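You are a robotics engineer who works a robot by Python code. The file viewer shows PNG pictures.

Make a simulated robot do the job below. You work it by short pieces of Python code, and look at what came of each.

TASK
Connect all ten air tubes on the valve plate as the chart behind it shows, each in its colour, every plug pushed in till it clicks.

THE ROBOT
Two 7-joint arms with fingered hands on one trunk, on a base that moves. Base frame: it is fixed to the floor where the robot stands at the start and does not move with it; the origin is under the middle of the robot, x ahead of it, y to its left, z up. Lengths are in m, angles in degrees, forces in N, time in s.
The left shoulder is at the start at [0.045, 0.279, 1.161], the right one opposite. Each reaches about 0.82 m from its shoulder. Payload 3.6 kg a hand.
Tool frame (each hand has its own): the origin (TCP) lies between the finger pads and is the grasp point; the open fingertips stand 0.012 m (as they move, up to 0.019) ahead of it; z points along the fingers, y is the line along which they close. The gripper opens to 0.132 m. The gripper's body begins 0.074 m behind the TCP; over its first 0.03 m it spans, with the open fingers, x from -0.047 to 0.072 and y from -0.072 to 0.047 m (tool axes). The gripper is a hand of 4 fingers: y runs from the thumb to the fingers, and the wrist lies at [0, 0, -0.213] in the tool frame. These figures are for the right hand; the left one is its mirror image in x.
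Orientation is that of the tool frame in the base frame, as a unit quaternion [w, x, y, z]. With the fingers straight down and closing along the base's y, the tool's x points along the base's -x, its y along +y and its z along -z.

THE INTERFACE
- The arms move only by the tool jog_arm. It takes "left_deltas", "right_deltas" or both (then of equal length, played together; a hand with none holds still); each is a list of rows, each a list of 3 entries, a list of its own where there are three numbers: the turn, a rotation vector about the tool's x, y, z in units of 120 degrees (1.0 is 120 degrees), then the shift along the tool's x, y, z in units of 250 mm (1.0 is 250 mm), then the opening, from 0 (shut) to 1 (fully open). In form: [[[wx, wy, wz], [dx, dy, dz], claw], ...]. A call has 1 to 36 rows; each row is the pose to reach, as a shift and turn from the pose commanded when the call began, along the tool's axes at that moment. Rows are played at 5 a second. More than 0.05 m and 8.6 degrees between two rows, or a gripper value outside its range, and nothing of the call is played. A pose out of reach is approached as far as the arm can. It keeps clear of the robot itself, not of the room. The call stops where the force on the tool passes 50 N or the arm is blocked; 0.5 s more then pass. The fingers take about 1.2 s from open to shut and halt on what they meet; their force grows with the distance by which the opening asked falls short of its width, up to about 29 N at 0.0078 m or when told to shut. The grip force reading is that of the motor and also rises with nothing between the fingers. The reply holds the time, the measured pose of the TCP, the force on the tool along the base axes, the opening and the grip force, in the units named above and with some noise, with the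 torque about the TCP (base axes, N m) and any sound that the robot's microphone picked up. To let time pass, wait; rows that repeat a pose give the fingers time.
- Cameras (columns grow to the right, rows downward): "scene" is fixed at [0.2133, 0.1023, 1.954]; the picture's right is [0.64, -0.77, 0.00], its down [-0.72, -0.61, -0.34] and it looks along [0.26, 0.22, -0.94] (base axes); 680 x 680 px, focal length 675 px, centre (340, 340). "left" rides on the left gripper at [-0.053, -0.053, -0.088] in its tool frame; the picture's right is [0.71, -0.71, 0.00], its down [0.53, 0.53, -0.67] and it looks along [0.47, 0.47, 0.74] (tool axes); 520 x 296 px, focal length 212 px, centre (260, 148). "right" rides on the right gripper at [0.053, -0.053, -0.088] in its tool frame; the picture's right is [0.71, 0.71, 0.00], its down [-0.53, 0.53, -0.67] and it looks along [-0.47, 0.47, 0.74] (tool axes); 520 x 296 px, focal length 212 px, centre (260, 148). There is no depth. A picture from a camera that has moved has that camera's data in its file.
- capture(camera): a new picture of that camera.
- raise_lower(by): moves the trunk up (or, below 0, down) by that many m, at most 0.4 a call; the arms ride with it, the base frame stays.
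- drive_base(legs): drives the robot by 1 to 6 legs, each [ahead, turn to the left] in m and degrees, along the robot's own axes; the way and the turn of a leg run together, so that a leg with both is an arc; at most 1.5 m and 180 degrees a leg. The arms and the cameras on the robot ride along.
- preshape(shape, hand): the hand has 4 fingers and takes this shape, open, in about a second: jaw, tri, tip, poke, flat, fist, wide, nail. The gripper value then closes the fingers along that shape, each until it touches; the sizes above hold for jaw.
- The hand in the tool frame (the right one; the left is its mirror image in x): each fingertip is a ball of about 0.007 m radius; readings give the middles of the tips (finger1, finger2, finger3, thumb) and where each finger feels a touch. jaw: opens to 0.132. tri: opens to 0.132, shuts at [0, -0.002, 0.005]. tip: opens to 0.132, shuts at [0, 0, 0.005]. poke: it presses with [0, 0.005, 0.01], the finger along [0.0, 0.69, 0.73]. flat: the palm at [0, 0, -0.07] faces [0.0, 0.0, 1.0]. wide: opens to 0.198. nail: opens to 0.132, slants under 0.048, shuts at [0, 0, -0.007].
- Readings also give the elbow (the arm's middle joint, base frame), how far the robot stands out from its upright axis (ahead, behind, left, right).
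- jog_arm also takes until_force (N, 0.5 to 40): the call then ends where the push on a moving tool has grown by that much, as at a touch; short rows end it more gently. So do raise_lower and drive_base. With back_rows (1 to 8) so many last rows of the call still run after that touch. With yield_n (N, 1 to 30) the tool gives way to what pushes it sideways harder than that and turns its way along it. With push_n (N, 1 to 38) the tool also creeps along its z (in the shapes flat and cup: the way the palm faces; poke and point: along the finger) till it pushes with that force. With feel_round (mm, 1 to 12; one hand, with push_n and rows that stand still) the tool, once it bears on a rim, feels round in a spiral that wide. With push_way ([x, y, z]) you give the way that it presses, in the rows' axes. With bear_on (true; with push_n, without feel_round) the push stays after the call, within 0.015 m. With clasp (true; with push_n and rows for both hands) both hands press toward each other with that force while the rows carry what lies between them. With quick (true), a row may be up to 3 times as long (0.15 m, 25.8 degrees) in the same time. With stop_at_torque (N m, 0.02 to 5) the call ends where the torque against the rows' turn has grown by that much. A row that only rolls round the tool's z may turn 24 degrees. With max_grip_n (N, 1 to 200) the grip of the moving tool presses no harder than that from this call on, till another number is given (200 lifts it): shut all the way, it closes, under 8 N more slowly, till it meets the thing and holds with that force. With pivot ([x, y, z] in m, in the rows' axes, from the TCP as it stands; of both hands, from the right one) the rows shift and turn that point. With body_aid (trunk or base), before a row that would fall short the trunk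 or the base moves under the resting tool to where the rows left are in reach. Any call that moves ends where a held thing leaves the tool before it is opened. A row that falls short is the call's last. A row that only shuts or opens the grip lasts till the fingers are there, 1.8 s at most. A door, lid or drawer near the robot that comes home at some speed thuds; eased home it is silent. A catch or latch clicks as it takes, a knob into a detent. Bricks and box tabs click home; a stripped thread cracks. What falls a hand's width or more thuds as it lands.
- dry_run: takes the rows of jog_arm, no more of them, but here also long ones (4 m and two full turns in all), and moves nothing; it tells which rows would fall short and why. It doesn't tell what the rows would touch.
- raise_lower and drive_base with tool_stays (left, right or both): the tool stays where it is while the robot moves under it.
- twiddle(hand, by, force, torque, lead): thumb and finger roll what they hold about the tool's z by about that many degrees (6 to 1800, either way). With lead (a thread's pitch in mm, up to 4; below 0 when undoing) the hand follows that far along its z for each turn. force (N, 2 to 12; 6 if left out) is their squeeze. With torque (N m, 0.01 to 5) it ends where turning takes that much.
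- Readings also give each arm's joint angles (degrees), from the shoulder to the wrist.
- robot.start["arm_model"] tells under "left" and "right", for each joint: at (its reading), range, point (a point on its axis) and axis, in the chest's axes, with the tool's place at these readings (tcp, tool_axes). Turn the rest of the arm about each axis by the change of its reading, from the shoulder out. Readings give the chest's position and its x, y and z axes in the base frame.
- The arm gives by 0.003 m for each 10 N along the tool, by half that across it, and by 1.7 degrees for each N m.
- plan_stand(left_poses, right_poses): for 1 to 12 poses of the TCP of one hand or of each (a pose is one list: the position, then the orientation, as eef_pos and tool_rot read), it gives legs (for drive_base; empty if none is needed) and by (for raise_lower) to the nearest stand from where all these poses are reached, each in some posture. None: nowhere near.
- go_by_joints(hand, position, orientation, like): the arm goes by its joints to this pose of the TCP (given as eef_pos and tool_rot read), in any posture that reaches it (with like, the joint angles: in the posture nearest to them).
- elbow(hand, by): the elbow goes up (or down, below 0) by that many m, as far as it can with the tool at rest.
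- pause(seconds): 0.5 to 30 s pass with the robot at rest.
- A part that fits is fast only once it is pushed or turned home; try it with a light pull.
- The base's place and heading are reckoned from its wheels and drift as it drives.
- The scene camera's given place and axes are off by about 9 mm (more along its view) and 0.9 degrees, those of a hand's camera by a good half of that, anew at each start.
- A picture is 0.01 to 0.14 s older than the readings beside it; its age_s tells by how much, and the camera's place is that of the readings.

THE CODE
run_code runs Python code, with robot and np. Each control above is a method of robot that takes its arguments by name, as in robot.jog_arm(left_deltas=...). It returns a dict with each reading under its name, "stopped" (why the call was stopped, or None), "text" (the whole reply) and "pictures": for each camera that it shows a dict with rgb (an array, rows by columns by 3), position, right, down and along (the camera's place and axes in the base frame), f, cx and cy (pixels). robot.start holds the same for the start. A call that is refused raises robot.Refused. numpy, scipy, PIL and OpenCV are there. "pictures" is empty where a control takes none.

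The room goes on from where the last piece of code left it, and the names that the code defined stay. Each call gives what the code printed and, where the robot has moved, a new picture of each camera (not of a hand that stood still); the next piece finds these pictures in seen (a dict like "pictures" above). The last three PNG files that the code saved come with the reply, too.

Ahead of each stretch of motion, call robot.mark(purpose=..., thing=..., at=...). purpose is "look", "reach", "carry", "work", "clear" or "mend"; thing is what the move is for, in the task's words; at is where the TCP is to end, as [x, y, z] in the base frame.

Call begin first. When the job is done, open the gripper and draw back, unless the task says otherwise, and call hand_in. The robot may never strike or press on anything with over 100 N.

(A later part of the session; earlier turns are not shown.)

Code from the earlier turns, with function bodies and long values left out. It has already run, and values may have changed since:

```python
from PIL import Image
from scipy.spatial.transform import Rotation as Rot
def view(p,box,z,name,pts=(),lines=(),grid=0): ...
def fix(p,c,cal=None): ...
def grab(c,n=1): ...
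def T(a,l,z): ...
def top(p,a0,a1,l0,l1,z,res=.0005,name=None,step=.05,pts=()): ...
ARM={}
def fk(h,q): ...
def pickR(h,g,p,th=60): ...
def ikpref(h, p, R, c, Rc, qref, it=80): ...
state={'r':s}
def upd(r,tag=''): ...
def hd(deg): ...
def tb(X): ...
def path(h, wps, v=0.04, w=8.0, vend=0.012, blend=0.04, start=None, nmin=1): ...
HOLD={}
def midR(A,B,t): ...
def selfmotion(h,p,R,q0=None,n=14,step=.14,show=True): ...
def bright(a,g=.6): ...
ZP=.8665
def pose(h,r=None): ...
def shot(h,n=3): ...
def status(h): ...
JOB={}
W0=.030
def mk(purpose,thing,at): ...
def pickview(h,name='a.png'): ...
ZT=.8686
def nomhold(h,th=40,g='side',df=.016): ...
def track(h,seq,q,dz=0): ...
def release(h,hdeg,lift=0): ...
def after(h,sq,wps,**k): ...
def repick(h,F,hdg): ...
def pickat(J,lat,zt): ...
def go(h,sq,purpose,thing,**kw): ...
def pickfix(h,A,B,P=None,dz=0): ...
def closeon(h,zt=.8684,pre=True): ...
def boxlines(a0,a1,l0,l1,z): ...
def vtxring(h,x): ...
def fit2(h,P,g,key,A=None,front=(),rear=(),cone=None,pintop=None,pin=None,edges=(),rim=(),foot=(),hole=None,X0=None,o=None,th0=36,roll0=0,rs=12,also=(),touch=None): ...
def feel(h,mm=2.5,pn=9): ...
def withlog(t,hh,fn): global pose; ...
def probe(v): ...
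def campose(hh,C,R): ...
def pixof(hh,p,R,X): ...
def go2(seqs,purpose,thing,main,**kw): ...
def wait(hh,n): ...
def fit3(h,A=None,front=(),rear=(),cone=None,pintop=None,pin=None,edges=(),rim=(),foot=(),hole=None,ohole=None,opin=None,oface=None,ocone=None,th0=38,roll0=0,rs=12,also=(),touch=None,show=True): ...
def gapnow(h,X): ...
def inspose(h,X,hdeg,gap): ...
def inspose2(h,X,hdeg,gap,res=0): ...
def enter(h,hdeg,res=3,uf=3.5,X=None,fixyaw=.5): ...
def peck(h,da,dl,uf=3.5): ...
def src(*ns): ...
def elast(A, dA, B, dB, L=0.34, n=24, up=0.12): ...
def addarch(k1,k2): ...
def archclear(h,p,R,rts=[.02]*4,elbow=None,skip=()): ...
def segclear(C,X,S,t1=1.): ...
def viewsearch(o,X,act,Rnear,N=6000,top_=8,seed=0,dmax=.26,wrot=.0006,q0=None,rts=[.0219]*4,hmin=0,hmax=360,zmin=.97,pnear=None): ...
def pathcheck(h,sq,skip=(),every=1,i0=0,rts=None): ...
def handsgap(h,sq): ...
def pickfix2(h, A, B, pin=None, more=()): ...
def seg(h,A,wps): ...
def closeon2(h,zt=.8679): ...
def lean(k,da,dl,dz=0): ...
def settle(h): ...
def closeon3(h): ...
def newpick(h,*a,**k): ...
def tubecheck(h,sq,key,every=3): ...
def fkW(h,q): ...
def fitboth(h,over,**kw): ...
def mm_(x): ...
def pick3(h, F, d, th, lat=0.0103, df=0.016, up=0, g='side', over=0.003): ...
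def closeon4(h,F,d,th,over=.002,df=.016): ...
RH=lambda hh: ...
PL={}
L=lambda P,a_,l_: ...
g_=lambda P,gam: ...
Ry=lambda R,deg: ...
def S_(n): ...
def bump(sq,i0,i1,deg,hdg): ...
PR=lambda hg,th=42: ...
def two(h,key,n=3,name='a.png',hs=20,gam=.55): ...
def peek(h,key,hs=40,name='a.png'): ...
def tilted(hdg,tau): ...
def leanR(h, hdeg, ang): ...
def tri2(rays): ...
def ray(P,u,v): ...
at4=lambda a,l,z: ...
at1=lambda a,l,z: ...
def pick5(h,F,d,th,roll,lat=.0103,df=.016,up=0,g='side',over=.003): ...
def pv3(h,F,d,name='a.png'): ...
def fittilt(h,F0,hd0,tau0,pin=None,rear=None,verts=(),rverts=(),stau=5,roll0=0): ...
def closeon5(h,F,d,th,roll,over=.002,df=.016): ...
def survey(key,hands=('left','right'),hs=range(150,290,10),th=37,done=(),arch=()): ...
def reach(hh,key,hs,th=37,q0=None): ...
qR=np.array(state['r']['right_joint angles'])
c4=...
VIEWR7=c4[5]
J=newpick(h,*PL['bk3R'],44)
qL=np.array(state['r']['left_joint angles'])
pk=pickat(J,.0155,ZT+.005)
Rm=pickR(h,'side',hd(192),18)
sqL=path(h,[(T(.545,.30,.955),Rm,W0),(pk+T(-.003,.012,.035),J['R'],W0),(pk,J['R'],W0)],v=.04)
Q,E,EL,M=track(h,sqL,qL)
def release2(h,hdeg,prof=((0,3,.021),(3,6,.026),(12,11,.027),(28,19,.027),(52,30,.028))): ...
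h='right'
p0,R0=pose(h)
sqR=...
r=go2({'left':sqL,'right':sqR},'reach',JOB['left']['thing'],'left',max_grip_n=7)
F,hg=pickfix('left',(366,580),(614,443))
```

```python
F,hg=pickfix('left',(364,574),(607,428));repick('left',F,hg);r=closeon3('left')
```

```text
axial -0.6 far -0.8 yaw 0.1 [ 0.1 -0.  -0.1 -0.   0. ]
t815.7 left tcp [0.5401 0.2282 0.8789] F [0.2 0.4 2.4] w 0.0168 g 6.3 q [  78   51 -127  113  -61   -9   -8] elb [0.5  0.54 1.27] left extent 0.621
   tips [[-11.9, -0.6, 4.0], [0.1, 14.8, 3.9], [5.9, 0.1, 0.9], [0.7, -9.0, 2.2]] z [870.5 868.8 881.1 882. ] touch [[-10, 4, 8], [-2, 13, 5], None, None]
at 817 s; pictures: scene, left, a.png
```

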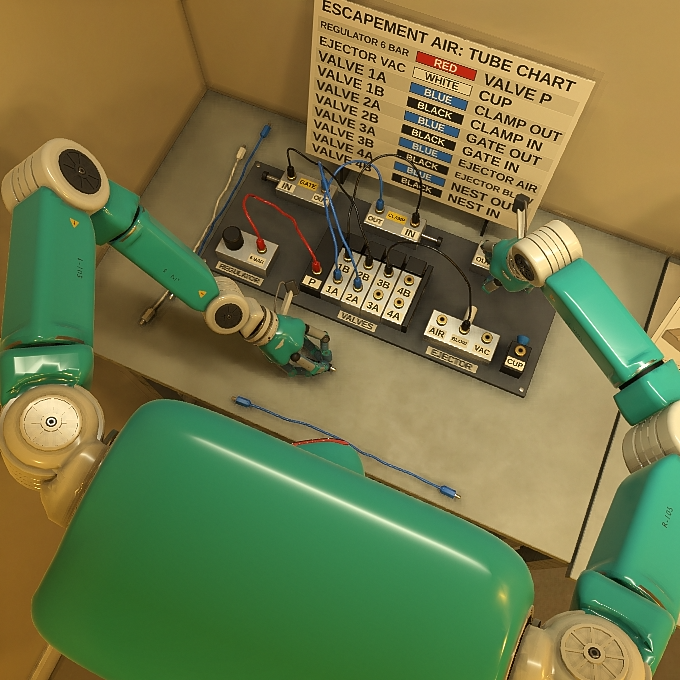

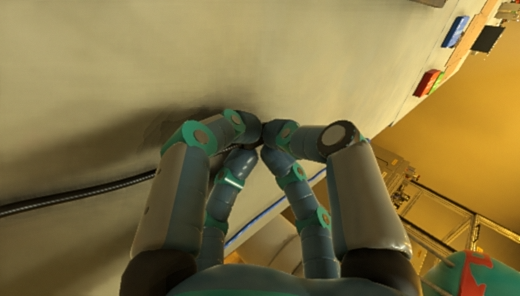

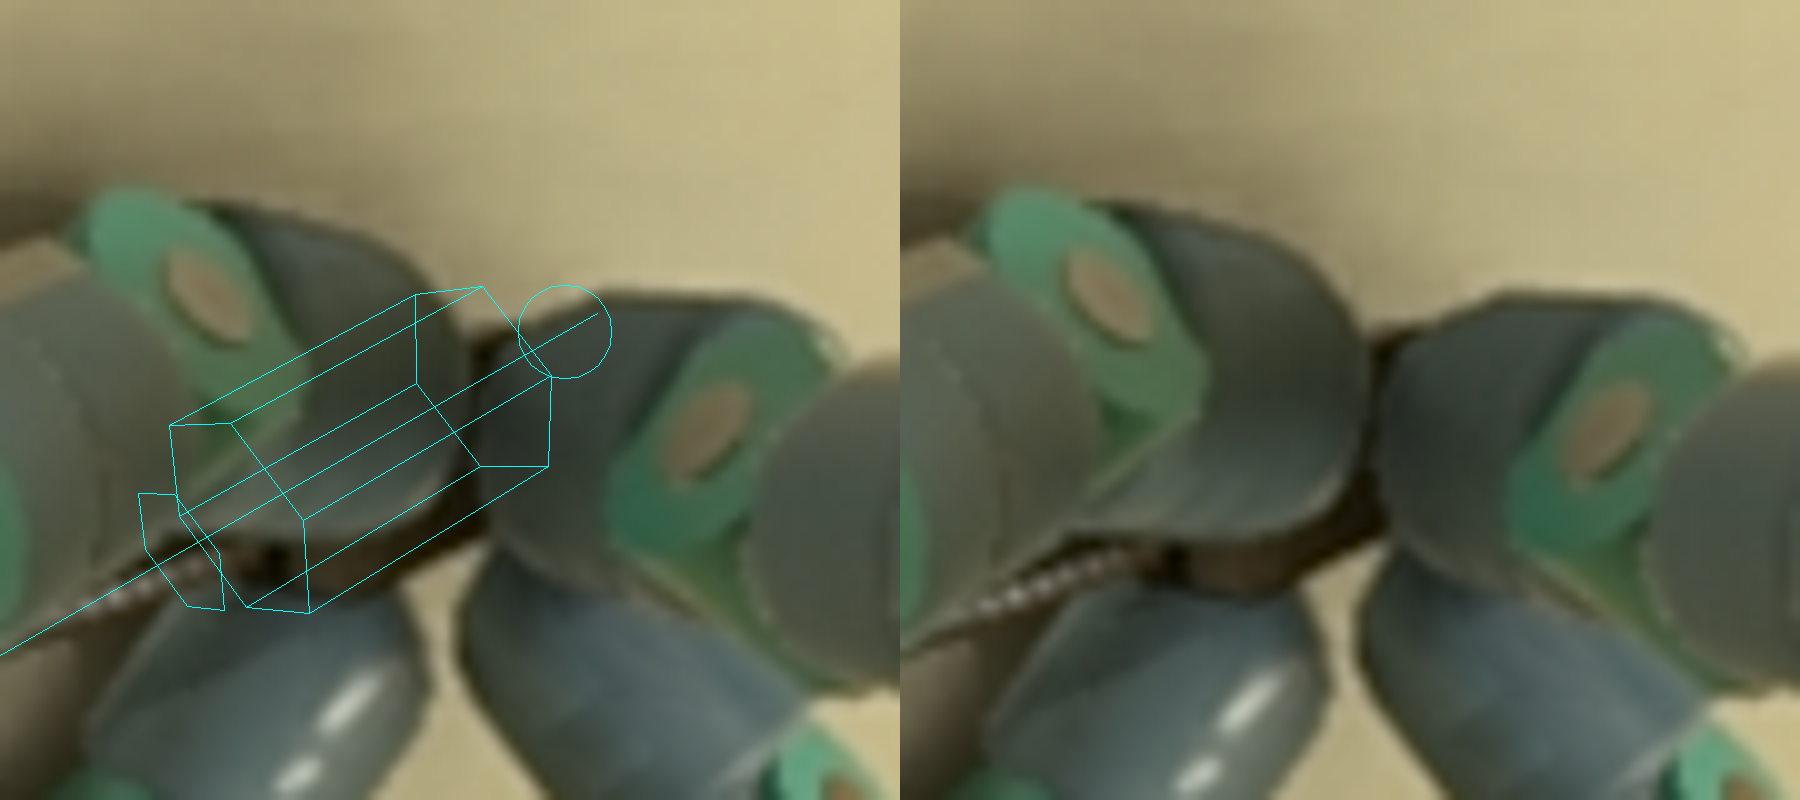

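```python
h='left';HOLD[h]=nomhold(h,37,df=.018);HOLD[h]['x'][4]=0;p0,R0=pose(h);qL=np.array(state['r']['left_joint angles'])
wps=[(p0+T(-.012,-.012,.024),PR(274,42),0),(T(.465,.12,.915),PR(258,38),0),(T(.45,.0,.92),PR(252,36),0),(T(.455,-.085,.93),PR(248,36),0)]
sq=path(h,wps,v=.03,blend=.05)
Q,E,EL,M=track(h,sq,qL)
for i,(p,R,w) in enumerate(sq): print(i,tb(p).round(3),Q[i].round(),M[i].min().round(),EL[i].round(3))
pathcheck(h,sq,i0=1);g_=handsgap(h,sq)
r=go(h,sq,'carry',JOB[h]['thing'],max_grip_n=9) if g_>.03 else None
sc=fix(grab('scene',3),'scene');im=top(sc,.36,.92,-.16,.72,ZP,res=.0006);Image.fromarray(bright(im,.8)).save('a.png')
```

```text
0 [0.53  0.216 0.896] [  83.   49. -129.  116.  -53.   -8.  -14.] 18.0 [0.513 0.529 1.287]
1 [0.513 0.194 0.906] [  88.   44. -131.  118.  -44.   -9.  -21.] 16.0 [0.527 0.5   1.302]
2 [0.497 0.169 0.909] [  91.   39. -132.  119.  -36.  -10.  -27.] 15.0 [0.539 0.469 1.308]
3 [0.481 0.144 0.912] [  93.   33. -132.  120.  -29.  -11.  -32.] 15.0 [0.547 0.437 1.314]
4 [0.467 0.118 0.915] [  96.   28. -131.  119.  -22.  -11.  -35.] 16.0 [0.552 0.404 1.318]
5 [0.461 0.089 0.916] [  98.   22. -129.  117.  -17.  -10.  -37.] 18.0 [0.553 0.371 1.321]
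6 [0.457 0.06  0.918] [ 100.   17. -127.  113.  -13.   -9.  -38.] 20.0 [0.551 0.34  1.323]
7 [0.454 0.03  0.919] [ 101.   12. -126.  110.   -9.   -8.  -37.] 21.0 [0.546 0.309 1.326]
8 [0.451 0.    0.92 ] [ 103.    7. -124.  105.   -7.   -5.  -36.] 23.0 [0.539 0.281 1.328]
9 [ 0.452 -0.029  0.923] [ 105.    3. -123.  100.   -5.   -2.  -35.] 24.0 [0.53  0.257 1.329]
10 [ 0.453 -0.055  0.926] [ 106.   -1. -122.   94.   -5.    2.  -34.] 22.0 [0.522 0.238 1.328]
11 [ 0.454 -0.073  0.929] [ 107.   -3. -121.   90.   -5.    5.  -32.] 20.0 [0.516 0.225 1.326]
12 [ 0.455 -0.085  0.93 ] [ 107.   -5. -121.   88.   -5.    7.  -31.] 18.0 [0.511 0.217 1.324]
left 13 rows; err 0.0000 margin 15 elbow l 0.22..0.53 [(28.7, 'table', 'f2.0.0', 1), (74, 'A1-CO', 'cam', 1), (76.1, 'valve', 'cam', 1), (76.7, 'A1', 'cam', 1), (80, 'A2-GO', 'cam', 1), (85, 'REG-P', 'cam', 1)]
other hand 0.117
rows 13 err 0.0 margins [ 63.  18.  15.  24. 111. 104. 134.] elbow l 0.217 0.529
t824.5 left tcp [ 0.4539 -0.0833  0.9327] F [ 0.8 -0.2  0.4] w 0.0166 g 8.8 q [  85    4 -100   90   89  -29 -149] elb [0.54 0.29 1.23] left extent 0.45
   tips [[-11.9, -0.6, 4.0], [0.3, 14.0, 3.9], [4.4, 0.3, 0.0], [0.6, -7.3, 2.2]] z [924.7 923.9 934.4 934.2] touch [[-9, 4, 9], [-3, 13, 8], None, None]
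at 826 s; pictures: scene, left, a.png
```

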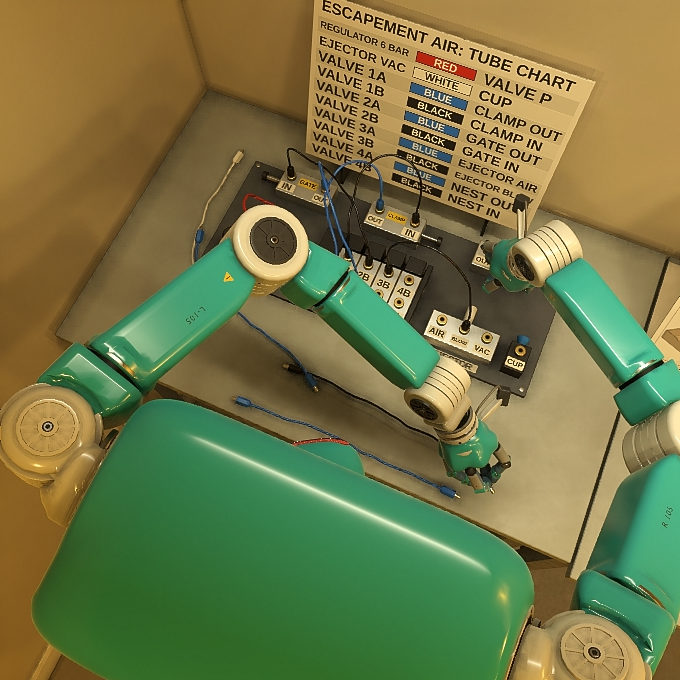

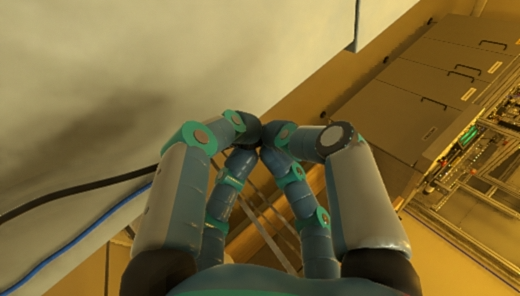

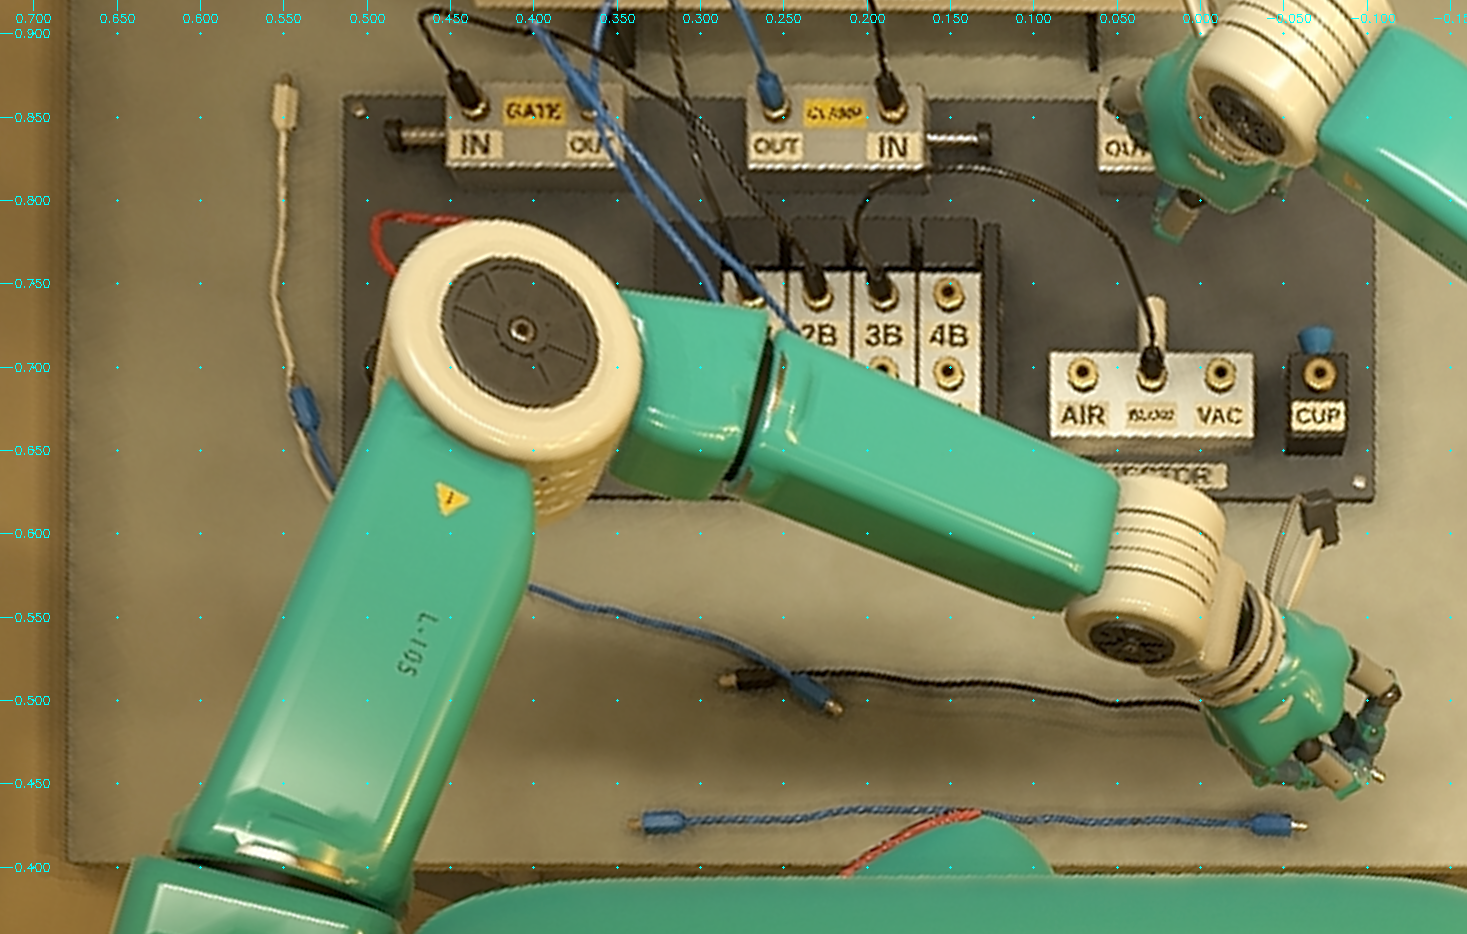

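```python
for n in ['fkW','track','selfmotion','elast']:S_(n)
im=top(sc,.46,.60,.17,.35,ZP,res=.00015,step=.02);Image.fromarray(bright(im,.7)).save('a.png')
print([ (j['range']) for j in robot.start['arm_model']['left']['joints']] if 'joints' in robot.start['arm_model']['left'] else robot.start['arm_model']['left'].keys())
```

```text
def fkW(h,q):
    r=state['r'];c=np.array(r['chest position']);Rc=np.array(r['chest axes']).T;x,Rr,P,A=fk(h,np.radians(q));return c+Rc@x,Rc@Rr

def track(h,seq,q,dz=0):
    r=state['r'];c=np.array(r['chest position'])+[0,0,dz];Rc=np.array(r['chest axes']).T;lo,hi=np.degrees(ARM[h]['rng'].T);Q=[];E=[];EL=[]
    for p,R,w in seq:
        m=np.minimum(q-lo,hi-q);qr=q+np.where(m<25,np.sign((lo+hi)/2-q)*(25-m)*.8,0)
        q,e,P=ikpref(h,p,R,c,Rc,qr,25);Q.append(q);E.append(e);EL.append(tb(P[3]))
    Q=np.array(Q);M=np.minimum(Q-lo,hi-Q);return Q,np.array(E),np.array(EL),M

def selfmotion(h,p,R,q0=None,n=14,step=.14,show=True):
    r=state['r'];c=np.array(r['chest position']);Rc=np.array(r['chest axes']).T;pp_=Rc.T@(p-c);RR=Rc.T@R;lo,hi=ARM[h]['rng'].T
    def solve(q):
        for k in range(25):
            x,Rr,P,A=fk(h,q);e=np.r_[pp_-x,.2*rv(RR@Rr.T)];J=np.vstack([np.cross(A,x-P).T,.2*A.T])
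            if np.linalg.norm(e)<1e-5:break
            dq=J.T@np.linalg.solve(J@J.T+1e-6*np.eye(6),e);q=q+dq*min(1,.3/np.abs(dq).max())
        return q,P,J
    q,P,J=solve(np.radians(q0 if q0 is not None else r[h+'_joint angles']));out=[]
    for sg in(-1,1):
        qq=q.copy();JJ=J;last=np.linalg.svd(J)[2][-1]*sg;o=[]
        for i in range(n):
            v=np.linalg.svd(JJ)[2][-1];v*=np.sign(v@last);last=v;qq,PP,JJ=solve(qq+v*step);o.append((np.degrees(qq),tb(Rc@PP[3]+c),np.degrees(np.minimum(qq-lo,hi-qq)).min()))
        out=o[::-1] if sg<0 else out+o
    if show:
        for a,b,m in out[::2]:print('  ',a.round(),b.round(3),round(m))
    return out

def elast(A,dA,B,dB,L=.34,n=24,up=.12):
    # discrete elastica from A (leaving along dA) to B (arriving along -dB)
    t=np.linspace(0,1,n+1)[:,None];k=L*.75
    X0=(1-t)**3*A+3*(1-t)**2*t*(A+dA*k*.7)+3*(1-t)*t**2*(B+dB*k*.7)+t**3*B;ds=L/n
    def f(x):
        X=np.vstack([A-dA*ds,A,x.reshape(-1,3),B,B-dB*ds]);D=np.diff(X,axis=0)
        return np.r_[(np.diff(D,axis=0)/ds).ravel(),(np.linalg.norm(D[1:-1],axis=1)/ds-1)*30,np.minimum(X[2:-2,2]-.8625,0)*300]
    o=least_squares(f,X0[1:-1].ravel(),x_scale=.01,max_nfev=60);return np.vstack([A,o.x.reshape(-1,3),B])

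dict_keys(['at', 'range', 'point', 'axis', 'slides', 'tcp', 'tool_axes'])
at 826 s; pictures: a.png
```

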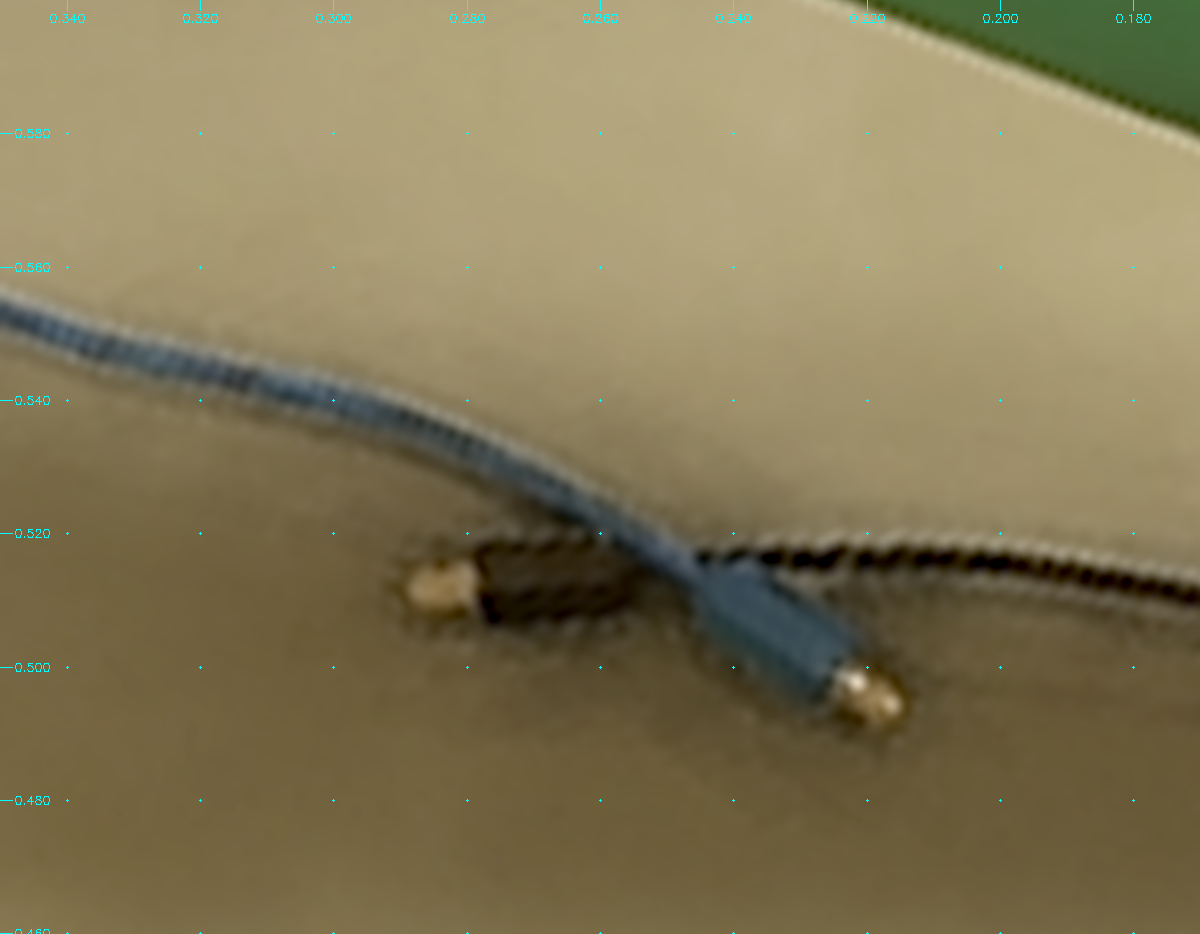

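```python
h='left';qL=np.array(state['r']['left_joint angles']);rr=state['r'];c_=np.array(rr['chest position']);Rc_=np.array(rr['chest axes']).T
print(np.degrees(ARM[h]['rng']).round().tolist())
def jpath(h,q0,q1,n=10,show=True):
    out=[]
    for t in np.linspace(0,1,n+1):
        q=q0+(q1-q0)*t;p,R=fkW(h,q);x,Rr,P,A=fk(h,np.radians(q));el=tb(Rc_@P[3]+c_);out.append((p,R,0))
        if show:
            d=R@HOLD[h]['d'];B=p+R@HOLD[h]['F']-d*.0237;print(q.round(),tb(p).round(3),'d',tb(d).round(2),'elb',el.round(2),'span %.3f'%np.linalg.norm(B-T(.513,.255,.868)))
    return out
for tgt,hg,th in[((.49,.15,1.15),255,45),((.48,.13,1.15),245,50)]:
    pT,RTg=T(*tgt),PR(hg,th);q,e,P_=ikpref(h,pT,RTg,c_,Rc_,np.array([100.,35,-110,115,-90,40,0]),60);print(tgt,q.round(),e,tb(P_[3]))
    o=selfmotion(h,pT,RTg,q,n=8)
    jpath(h,qL,q)
```

```text
[[-66.0, 170.0], [-23.0, 147.0], [-147.0, 147.0], [2.0, 144.0], [-164.0, 164.0], [-115.0, 115.0], [-172.0, 172.0]]
(0.49, 0.15, 1.15) [ 107.   64. -104.  132.  -43.   26.   -5.] 1.8540809366577183e-16 [0.4676 0.5512 1.4212]
   [ 125.   57. -125.  131.   -2.   20.  -44.] [0.457 0.506 1.485] 13
   [ 121.   59. -121.  132.  -13.   20.  -34.] [0.459 0.518 1.472] 12
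   [ 117.   61. -116.  132.  -23.   21.  -24.] [0.462 0.529 1.458] 12
   [ 113.   62. -110.  132.  -34.   23.  -14.] [0.465 0.54  1.441] 12
   [ 104.   64. -100.  132.  -47.   28.   -1.] [0.469 0.557 1.41 ] 12
   [ 96.  65. -91. 132. -55.  33.   6.] [0.472 0.567 1.384] 12
   [ 88.  64. -82. 132. -61.  38.  12.] [0.474 0.575 1.354] 12
   [ 80.  63. -72. 132. -67.  44.  16.] [0.476 0.579 1.321] 12
[  85.    4. -100.   90.   89.  -29. -149.] [ 0.452 -0.083  0.935] d [-0.37 -0.93 -0.01] elb [0.54 0.29 1.23] span 0.338
[  87.   10. -100.   94.   76.  -24. -135.] [ 0.498 -0.075  0.96 ] d [-0.26 -0.96  0.05] elb [0.55 0.32 1.25] span 0.331
[  89.   16. -101.   98.   63.  -18. -120.] [ 0.531 -0.065  0.994] d [-0.19 -0.97  0.15] elb [0.55 0.34 1.27] span 0.332
[  91.   22. -101.  102.   50.  -12. -106.] [ 0.55  -0.052  1.031] d [-0.15 -0.96  0.25] elb [0.55 0.37 1.3 ] span 0.338
[  94.   28. -101.  107.   36.   -7.  -92.] [ 0.557 -0.036  1.067] d [-0.15 -0.93  0.34] elb [0.55 0.4  1.32] span 0.343
[  96.   34. -102.  111.   23.   -1.  -77.] [ 0.553 -0.015  1.099] d [-0.17 -0.9   0.4 ] elb [0.55 0.43 1.34] span 0.344
[  98.   40. -102.  115.   10.    4.  -63.] [0.541 0.011 1.124] d [-0.2  -0.88  0.42] elb [0.54 0.45 1.36] span 0.341
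[ 100.   46. -103.  119.   -3.   10.  -48.] [0.526 0.041 1.141] d [-0.24 -0.88  0.4 ] elb [0.52 0.48 1.38] span 0.332
[ 102.   52. -103.  123.  -17.   15.  -34.] [0.51  0.075 1.15 ] d [-0.27 -0.9   0.35] elb [0.51 0.5  1.39] span 0.319
[ 105.   58. -103.  128.  -30.   21.  -20.] [0.497 0.111 1.152] d [-0.28 -0.93  0.26] elb [0.49 0.53 1.41] span 0.302
[ 107.   64. -104.  132.  -43.   26.   -5.] [0.49 0.15 1.15] d [-0.26 -0.96  0.14] elb [0.47 0.55 1.42] span 0.285
(0.48, 0.13, 1.15) [102.  59. -99. 127. -31.  32. -23.] 2.1114268181864873e-16 [0.4879 0.5379 1.3982]
   [ 121.   53. -123.  126.    9.   28.  -61.] [0.476 0.487 1.473] 18
   [ 117.   55. -118.  126.   -1.   27.  -51.] [0.48  0.502 1.457] 18
   [ 112.   57. -112.  126.  -12.   28.  -42.] [0.483 0.515 1.439] 18
   [ 107.   58. -106.  126.  -22.   29.  -32.] [0.485 0.527 1.42 ] 18
   [ 98.  59. -96. 127. -36.  33. -19.] [0.489 0.543 1.386] 17
   [ 92.  60. -88. 127. -44.  37. -11.] [0.491 0.552 1.36 ] 17
   [ 84.  59. -79. 127. -52.  41.  -4.] [0.492 0.558 1.329] 17
   [ 76.  57. -70. 126. -58.  47.   1.] [0.492 0.561 1.296] 18
[  85.    4. -100.   90.   89.  -29. -149.] [ 0.452 -0.083  0.935] d [-0.37 -0.93 -0.01] elb [0.54 0.29 1.23] span 0.338
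[  86.   10. -100.   93.   77.  -23. -136.] [ 0.494 -0.08   0.961] d [-0.27 -0.96  0.07] elb [0.55 0.32 1.25] span 0.336
[  88.   15. -100.   97.   65.  -17. -124.] [ 0.525 -0.074  0.995] d [-0.21 -0.96  0.18] elb [0.55 0.34 1.27] span 0.341
[  90.   21. -100.  101.   53.  -11. -111.] [ 0.544 -0.065  1.032] d [-0.18 -0.94  0.29] elb [0.55 0.37 1.29] span 0.349
[  91.   26. -100.  104.   41.   -5.  -99.] [ 0.55  -0.05   1.068] d [-0.19 -0.91  0.38] elb [0.55 0.39 1.3 ] span 0.356
[  93.   32. -100.  108.   29.    1.  -86.] [ 0.547 -0.032  1.101] d [-0.22 -0.87  0.45] elb [0.55 0.42 1.32] span 0.359
[  95.   37. -100.  112.   17.    7.  -74.] [ 0.535 -0.008  1.127] d [-0.26 -0.84  0.48] elb [0.54 0.44 1.34] span 0.357
[  97.   43. -100.  115.    5.   13.  -61.] [0.52  0.021 1.144] d [-0.31 -0.83  0.47] elb [0.53 0.47 1.36] span 0.348
[  98.   48. -100.  119.   -7.   19.  -48.] [0.503 0.054 1.153] d [-0.36 -0.83  0.43] elb [0.52 0.49 1.37] span 0.334
[100.  54. -99. 123. -19.  25. -36.] [0.489 0.09  1.155] d [-0.39 -0.85  0.35] elb [0.51 0.52 1.39] span 0.315
[102.  59. -99. 127. -31.  32. -23.] [0.48 0.13 1.15] d [-0.41 -0.88  0.22] elb [0.49 0.54 1.4 ] span 0.293
at 826 s; pictures: none, as the robot has not moved
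```

```python
for tgt,hg,th in[((.485,.16,1.20),255,48),((.485,.15,1.20),255,42)]:
    pT,RTg=T(*tgt),PR(hg,th);q,e,P_=ikpref(h,pT,RTg,c_,Rc_,np.array([100.,55,-90,130,-60,35,10]),60);print(tgt,q.round(),e,tb(P_[3]))
    o=selfmotion(h,pT,RTg,q,n=6)
    jp=jpath(h,qL,q);print([archclear(h,p,R)[0] for p,R,w in jp[1:6]]);handsgap(h,jp)
```

```text
(0.485, 0.16, 1.2) [100.  71. -88. 133. -43.  36.  -0.] 3.3218779606903026e-16 [0.447  0.5847 1.4024]
   [ 120.   68. -112.  133.  -19.   28.  -24.] [0.432 0.556 1.468] 11
   [ 114.   70. -105.  133.  -28.   30.  -15.] [0.437 0.567 1.448] 11
   [107.  70. -97. 133. -36.  33.  -7.] [0.442 0.577 1.426] 11
   [ 96.  70. -83. 133. -46.  38.   3.] [0.45  0.588 1.389] 11
   [ 88.  69. -73. 133. -52.  43.   9.] [0.455 0.593 1.361] 11
   [ 79.  67. -63. 132. -58.  48.  14.] [0.461 0.595 1.33 ] 12
[  85.    4. -100.   90.   89.  -29. -149.] [ 0.452 -0.083  0.935] d [-0.37 -0.93 -0.01] elb [0.54 0.29 1.23] span 0.338
[  86.   11.  -98.   94.   76.  -23. -134.] [ 0.501 -0.082  0.972] d [-0.24 -0.97  0.1 ] elb [0.55 0.32 1.25] span 0.341
[  88.   18.  -97.   98.   63.  -16. -119.] [ 0.536 -0.076  1.018] d [-0.15 -0.96  0.24] elb [0.55 0.35 1.27] span 0.352
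[  89.   24.  -96.  103.   50.  -10. -104.] [ 0.556 -0.064  1.068] d [-0.11 -0.92  0.38] elb [0.55 0.39 1.29] span 0.367
[ 91.  31. -95. 107.  36.  -3. -89.] [ 0.561 -0.046  1.116] d [-0.11 -0.87  0.48] elb [0.55 0.42 1.31] span 0.381
[ 92.  37. -94. 111.  23.   4. -75.] [ 0.553 -0.022  1.158] d [-0.14 -0.82  0.55] elb [0.54 0.45 1.33] span 0.390
[ 94.  44. -92. 116.  10.  10. -60.] [0.537 0.007 1.188] d [-0.19 -0.8   0.58] elb [0.53 0.48 1.35] span 0.393
[ 95.  51. -91. 120.  -3.  17. -45.] [0.518 0.04  1.207] d [-0.24 -0.8   0.55] elb [0.52 0.51 1.36] span 0.386
[ 97.  57. -90. 124. -17.  23. -30.] [0.499 0.077 1.213] d [-0.28 -0.84  0.47] elb [0.5  0.54 1.38] span 0.372
[ 98.  64. -89. 128. -30.  30. -15.] [0.487 0.118 1.209] d [-0.29 -0.89  0.35] elb [0.47 0.56 1.39] span 0.352
[100.  71. -88. 133. -43.  36.  -0.] [0.485 0.16  1.2  ] d [-0.25 -0.95  0.19] elb [0.45 0.58 1.4 ] span 0.330
[('B3-BLOW', 111, 'cam'), ('B3-BLOW', 93, 'cam'), ('B3-BLOW', 95, 'cam'), ('B3-BLOW', 111, 'cam'), ('B3-BLOW', 135, 'cam')]
other hand 0.031
(0.485, 0.15, 1.2) [104.  67. -88. 132. -49.  39.   9.] 1.1685490822480712e-16 [0.4586 0.5634 1.4192]
   [ 80.  61. -59. 131. -65.  56.  24.] [0.482 0.572 1.324] 13
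   [ 88.  64. -69. 132. -60.  49.  20.] [0.474 0.573 1.359] 12
   [ 96.  66. -79. 132. -55.  44.  15.] [0.466 0.57  1.391] 12
   [108.  66. -93. 132. -45.  37.   6.] [0.455 0.559 1.432] 12
   [ 116.   66. -102.  132.  -38.   33.   -2.] [0.447 0.549 1.457] 12
   [ 122.   65. -109.  132.  -29.   30.  -10.] [0.44  0.538 1.478] 12
[  85.    4. -100.   90.   89.  -29. -149.] [ 0.452 -0.083  0.935] d [-0.37 -0.93 -0.01] elb [0.54 0.29 1.23] span 0.338
[  87.   11.  -99.   94.   76.  -22. -133.] [ 0.5   -0.085  0.974] d [-0.24 -0.97  0.1 ] elb [0.55 0.32 1.25] span 0.344
[  89.   17.  -97.   98.   62.  -16. -117.] [ 0.532 -0.083  1.023] d [-0.16 -0.96  0.25] elb [0.55 0.35 1.27] span 0.360
[  91.   23.  -96.  102.   48.   -9. -102.] [ 0.549 -0.074  1.075] d [-0.13 -0.91  0.38] elb [0.55 0.38 1.3 ] span 0.378
[ 93.  29. -95. 106.  34.  -2. -86.] [ 0.55  -0.058  1.124] d [-0.14 -0.86  0.49] elb [0.55 0.41 1.32] span 0.394
[ 95.  35. -94. 111.  20.   5. -70.] [ 0.539 -0.035  1.165] d [-0.18 -0.82  0.55] elb [0.55 0.43 1.34] span 0.403
[ 97.  42. -93. 115.   7.  12. -54.] [ 0.52  -0.007  1.194] d [-0.23 -0.8   0.56] elb [0.54 0.46 1.36] span 0.404
[ 99.  48. -92. 119.  -7.  18. -38.] [0.5   0.027 1.209] d [-0.28 -0.81  0.51] elb [0.52 0.49 1.38] span 0.395
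[101.  54. -91. 123. -21.  25. -23.] [0.485 0.066 1.212] d [-0.32 -0.85  0.41] elb [0.5  0.52 1.39] span 0.378
[103.  60. -89. 128. -35.  32.  -7.] [0.479 0.107 1.207] d [-0.32 -0.91  0.26] elb [0.48 0.54 1.41] span 0.355
[104.  67. -88. 132. -49.  39.   9.] [0.485 0.15  1.2  ] d [-0.26 -0.96  0.09] elb [0.46 0.56 1.42] span 0.333
[('B3-BLOW', 114, 'cam'), ('B3-BLOW', 100, 'cam'), ('B3-BLOW', 107, 'cam'), ('B3-BLOW', 125, 'cam'), ('B3-BLOW', 149, 'cam')]
other hand 0.027
at 828 s; pictures: none, as the robot has not moved
```

```python
for tgt,hg,th in[((.48,.17,1.135),256,42),((.475,.16,1.14),260,38)]:
    pT,RTg=T(*tgt),PR(hg,th);q,e,P_=ikpref(h,pT,RTg,c_,Rc_,np.array([98.,55,-98,130,-65,35,15]),60);print(tgt,q.round(),e,tb(P_[3]))
    jp=jpath(h,qL,q);handsgap(h,jp)
    up=path(h,[(T(.475,.17,1.205),PR(255,44),0)],start=(pT,RTg));Q,E,EL,M=track(h,up,q);print(Q[-1].round(),EL[-1].round(3),M.min())
```

```text
(0.48, 0.17, 1.135) [100.  67. -97. 136. -59.  31.   8.] 1.3344455547033346e-16 [0.4609 0.5733 1.3964]
[  85.    4. -100.   90.   89.  -29. -149.] [ 0.452 -0.083  0.935] d [-0.37 -0.93 -0.01] elb [0.54 0.29 1.23] span 0.338
[  86.   11.  -99.   94.   75.  -23. -133.] [ 0.497 -0.078  0.963] d [-0.25 -0.96  0.08] elb [0.55 0.32 1.25] span 0.334
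[  88.   17.  -99.   99.   60.  -17. -118.] [ 0.529 -0.069  1.   ] d [-0.18 -0.96  0.2 ] elb [0.55 0.35 1.27] span 0.338
[  89.   23.  -99.  103.   45.  -11. -102.] [ 0.545 -0.056  1.041] d [-0.14 -0.94  0.31] elb [0.55 0.38 1.29] span 0.345
[ 91.  29. -99. 108.  30.  -5. -86.] [ 0.547 -0.037  1.079] d [-0.15 -0.9   0.41] elb [0.55 0.41 1.31] span 0.350
[ 92.  36. -99. 113.  15.   1. -71.] [ 0.538 -0.013  1.11 ] d [-0.18 -0.87  0.46] elb [0.55 0.44 1.32] span 0.350
[ 94.  42. -98. 117.   1.   7. -55.] [0.521 0.016 1.133] d [-0.22 -0.85  0.48] elb [0.54 0.47 1.34] span 0.343
[ 95.  48. -98. 122. -14.  13. -39.] [0.503 0.05  1.145] d [-0.26 -0.86  0.44] elb [0.52 0.5  1.36] span 0.329
[ 97.  55. -98. 126. -29.  19. -23.] [0.488 0.088 1.147] d [-0.29 -0.89  0.36] elb [0.5  0.52 1.37] span 0.310
[ 98.  61. -98. 131. -44.  25.  -8.] [0.479 0.128 1.142] d [-0.29 -0.93  0.24] elb [0.48 0.55 1.39] span 0.287
[100.  67. -97. 136. -59.  31.   8.] [0.48  0.17  1.135] d [-0.24 -0.97  0.09] elb [0.46 0.57 1.4 ] span 0.266
other hand 0.047
[109.  72. -94. 135. -41.  36.   0.] [0.434 0.581 1.432] 8.245531998238874
(0.475, 0.16, 1.14) [105.  64. -98. 138. -69.  30.  26.] 3.352664578965289e-16 [0.4669 0.5562 1.4149]
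[  85.    4. -100.   90.   89.  -29. -149.] [ 0.452 -0.083  0.935] d [-0.37 -0.93 -0.01] elb [0.54 0.29 1.23] span 0.338
[  87.   10. -100.   94.   74.  -23. -132.] [ 0.496 -0.08   0.965] d [-0.25 -0.97  0.08] elb [0.55 0.32 1.25] span 0.336
[  89.   16.  -99.   99.   58.  -17. -114.] [ 0.524 -0.073  1.005] d [-0.17 -0.97  0.2 ] elb [0.55 0.35 1.27] span 0.343
[ 91.  22. -99. 104.  42. -11. -97.] [ 0.536 -0.062  1.047] d [-0.14 -0.94  0.32] elb [0.55 0.37 1.29] span 0.353
[ 93.  28. -99. 109.  26.  -5. -79.] [ 0.534 -0.045  1.086] d [-0.15 -0.9   0.41] elb [0.55 0.4  1.31] span 0.359
[ 95.  34. -99. 114.  10.   1. -62.] [ 0.52  -0.022  1.118] d [-0.18 -0.87  0.46] elb [0.55 0.43 1.34] span 0.360
[ 97.  40. -99. 119.  -5.   7. -44.] [0.501 0.008 1.138] d [-0.22 -0.86  0.45] elb [0.54 0.46 1.35] span 0.352
[ 99.  46. -99. 123. -21.  13. -27.] [0.483 0.042 1.148] d [-0.26 -0.88  0.4 ] elb [0.52 0.48 1.37] span 0.338
[101.  52. -98. 128. -37.  18.  -9.] [0.47  0.081 1.149] d [-0.28 -0.91  0.3 ] elb [0.51 0.51 1.39] span 0.317
[103.  58. -98. 133. -53.  24.   8.] [0.467 0.121 1.144] d [-0.26 -0.95  0.16] elb [0.49 0.53 1.4 ] span 0.294
[105.  64. -98. 138. -69.  30.  26.] [0.475 0.16  1.14 ] d [-0.17 -0.98  0.02] elb [0.47 0.56 1.41] span 0.275
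other hand 0.047
[108.  72. -94. 135. -41.  36.   0.] [0.434 0.581 1.431] 6.675441714281675
at 828 s; pictures: none, as the robot has not moved
```

```python
pT,RTg=T(.488,.16,1.145),PR(254,43);q,e,P_=ikpref(h,pT,RTg,c_,Rc_,np.array([98.,55,-98,130,-65,35,15]),60);print(q.round(),tb(P_[3]))
jp=jpath(h,qL,q,show=False);handsgap(h,jp)
def R2quat(R):x,y,z,w=Rot.from_matrix(R).as_quat();return [float(w),float(x),float(y),float(z)]
mk('mend','black tube, lifted out from under the blue plug',pT)
r=upd(robot.go_by_joints(hand='left',position=[float(v) for v in pT],orientation=R2quat(RTg),like=[float(v) for v in q]),'');print(r['stopped'],r.get('heard'));status(h)
sc=fix(grab('scene',3),'scene');im=top(sc,.36,.92,-.16,.72,ZP,res=.0006);Image.fromarray(bright(im,.8)).save('a.png')
```

```text
[100.  65. -96. 132. -52.  32.   2.] [0.4672 0.5652 1.3982]
other hand 0.040
None None
t831.4 left tcp [0.4893 0.1595 1.145 ] F [-0.6 -0.  -0.7] w 0.0165 g 9.2 q [101  66 -97 133 -52  32   2] elb [0.47 0.57 1.4 ] left extent 0.639
   tips [[-11.9, -0.6, 4.0], [0.3, 14.0, 3.9], [4.4, 0.3, 0.0], [0.6, -7.3, 2.2]] z [1136.7 1135.5 1147.  1147.3] touch [[-10, 4, 9], [-4, 12, 7], None, None]
at 832 s; pictures: scene, left, a.png
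```

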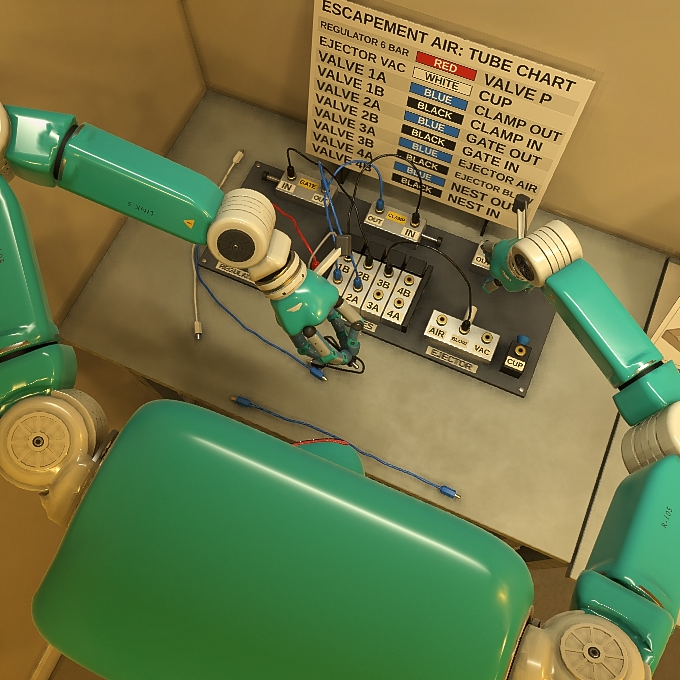

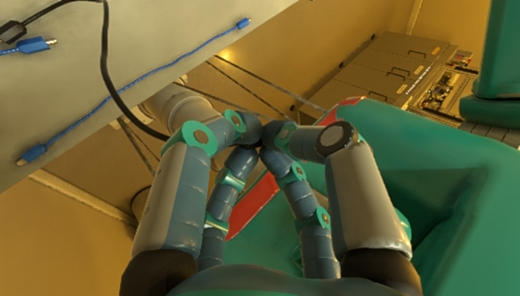

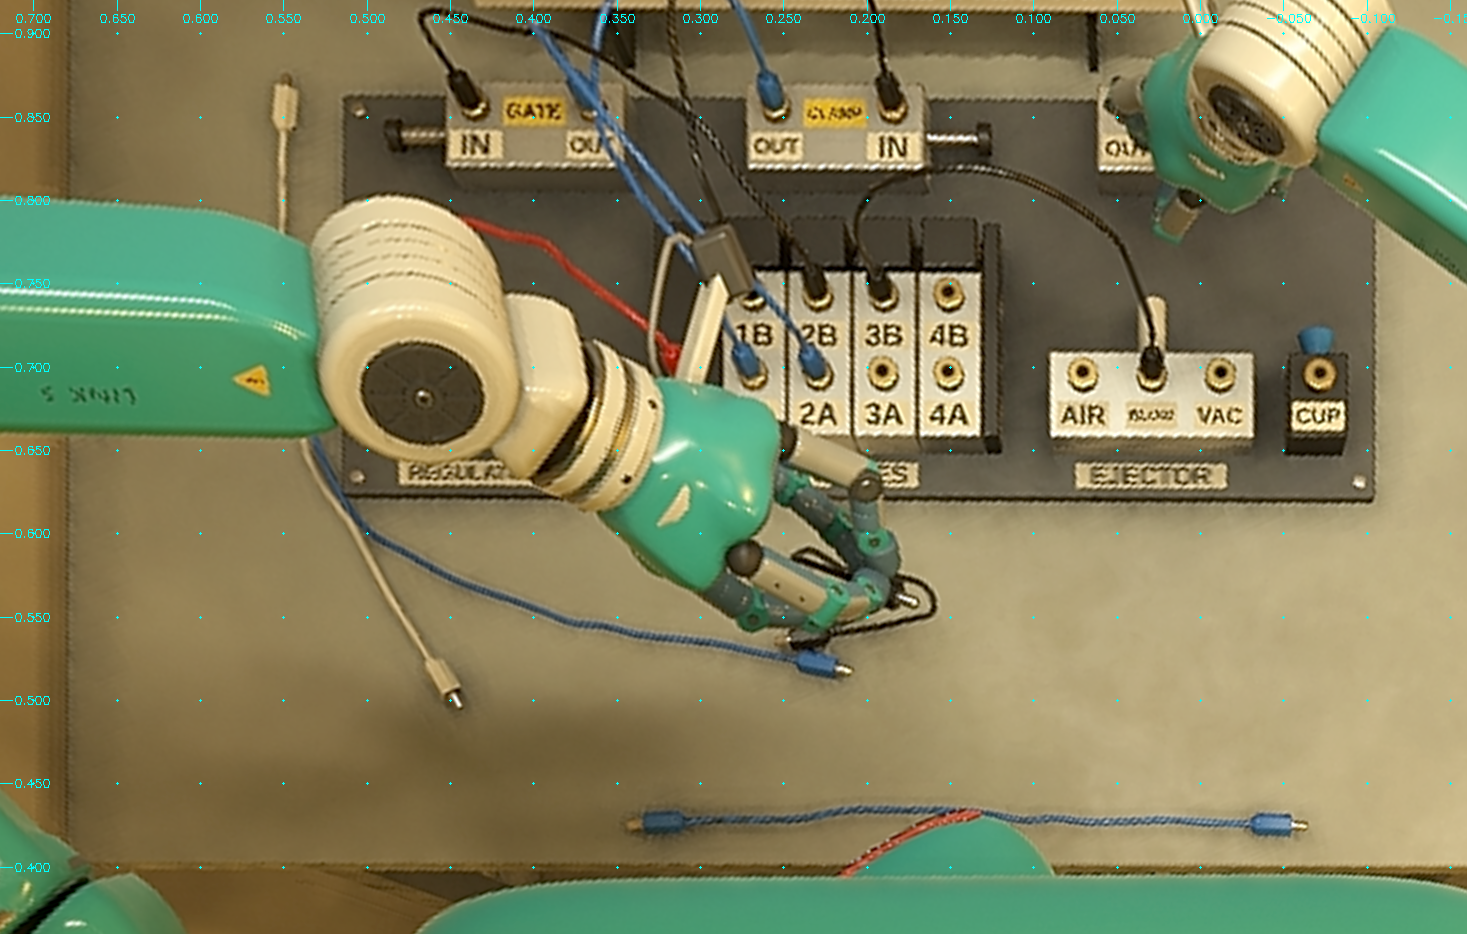

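```python
P=fix(shot(h,4),h);view(dict(rgb=bright(np.asarray(P['rgb']),.7)),(0,0,130,100),9,'a.png')
im=top(sc,.48,.62,.13,.31,ZP,res=.00015,step=.02);Image.fromarray(bright(im,.7)).save('b.png')
```

```text
at 835 s; pictures: a.png, b.png
```

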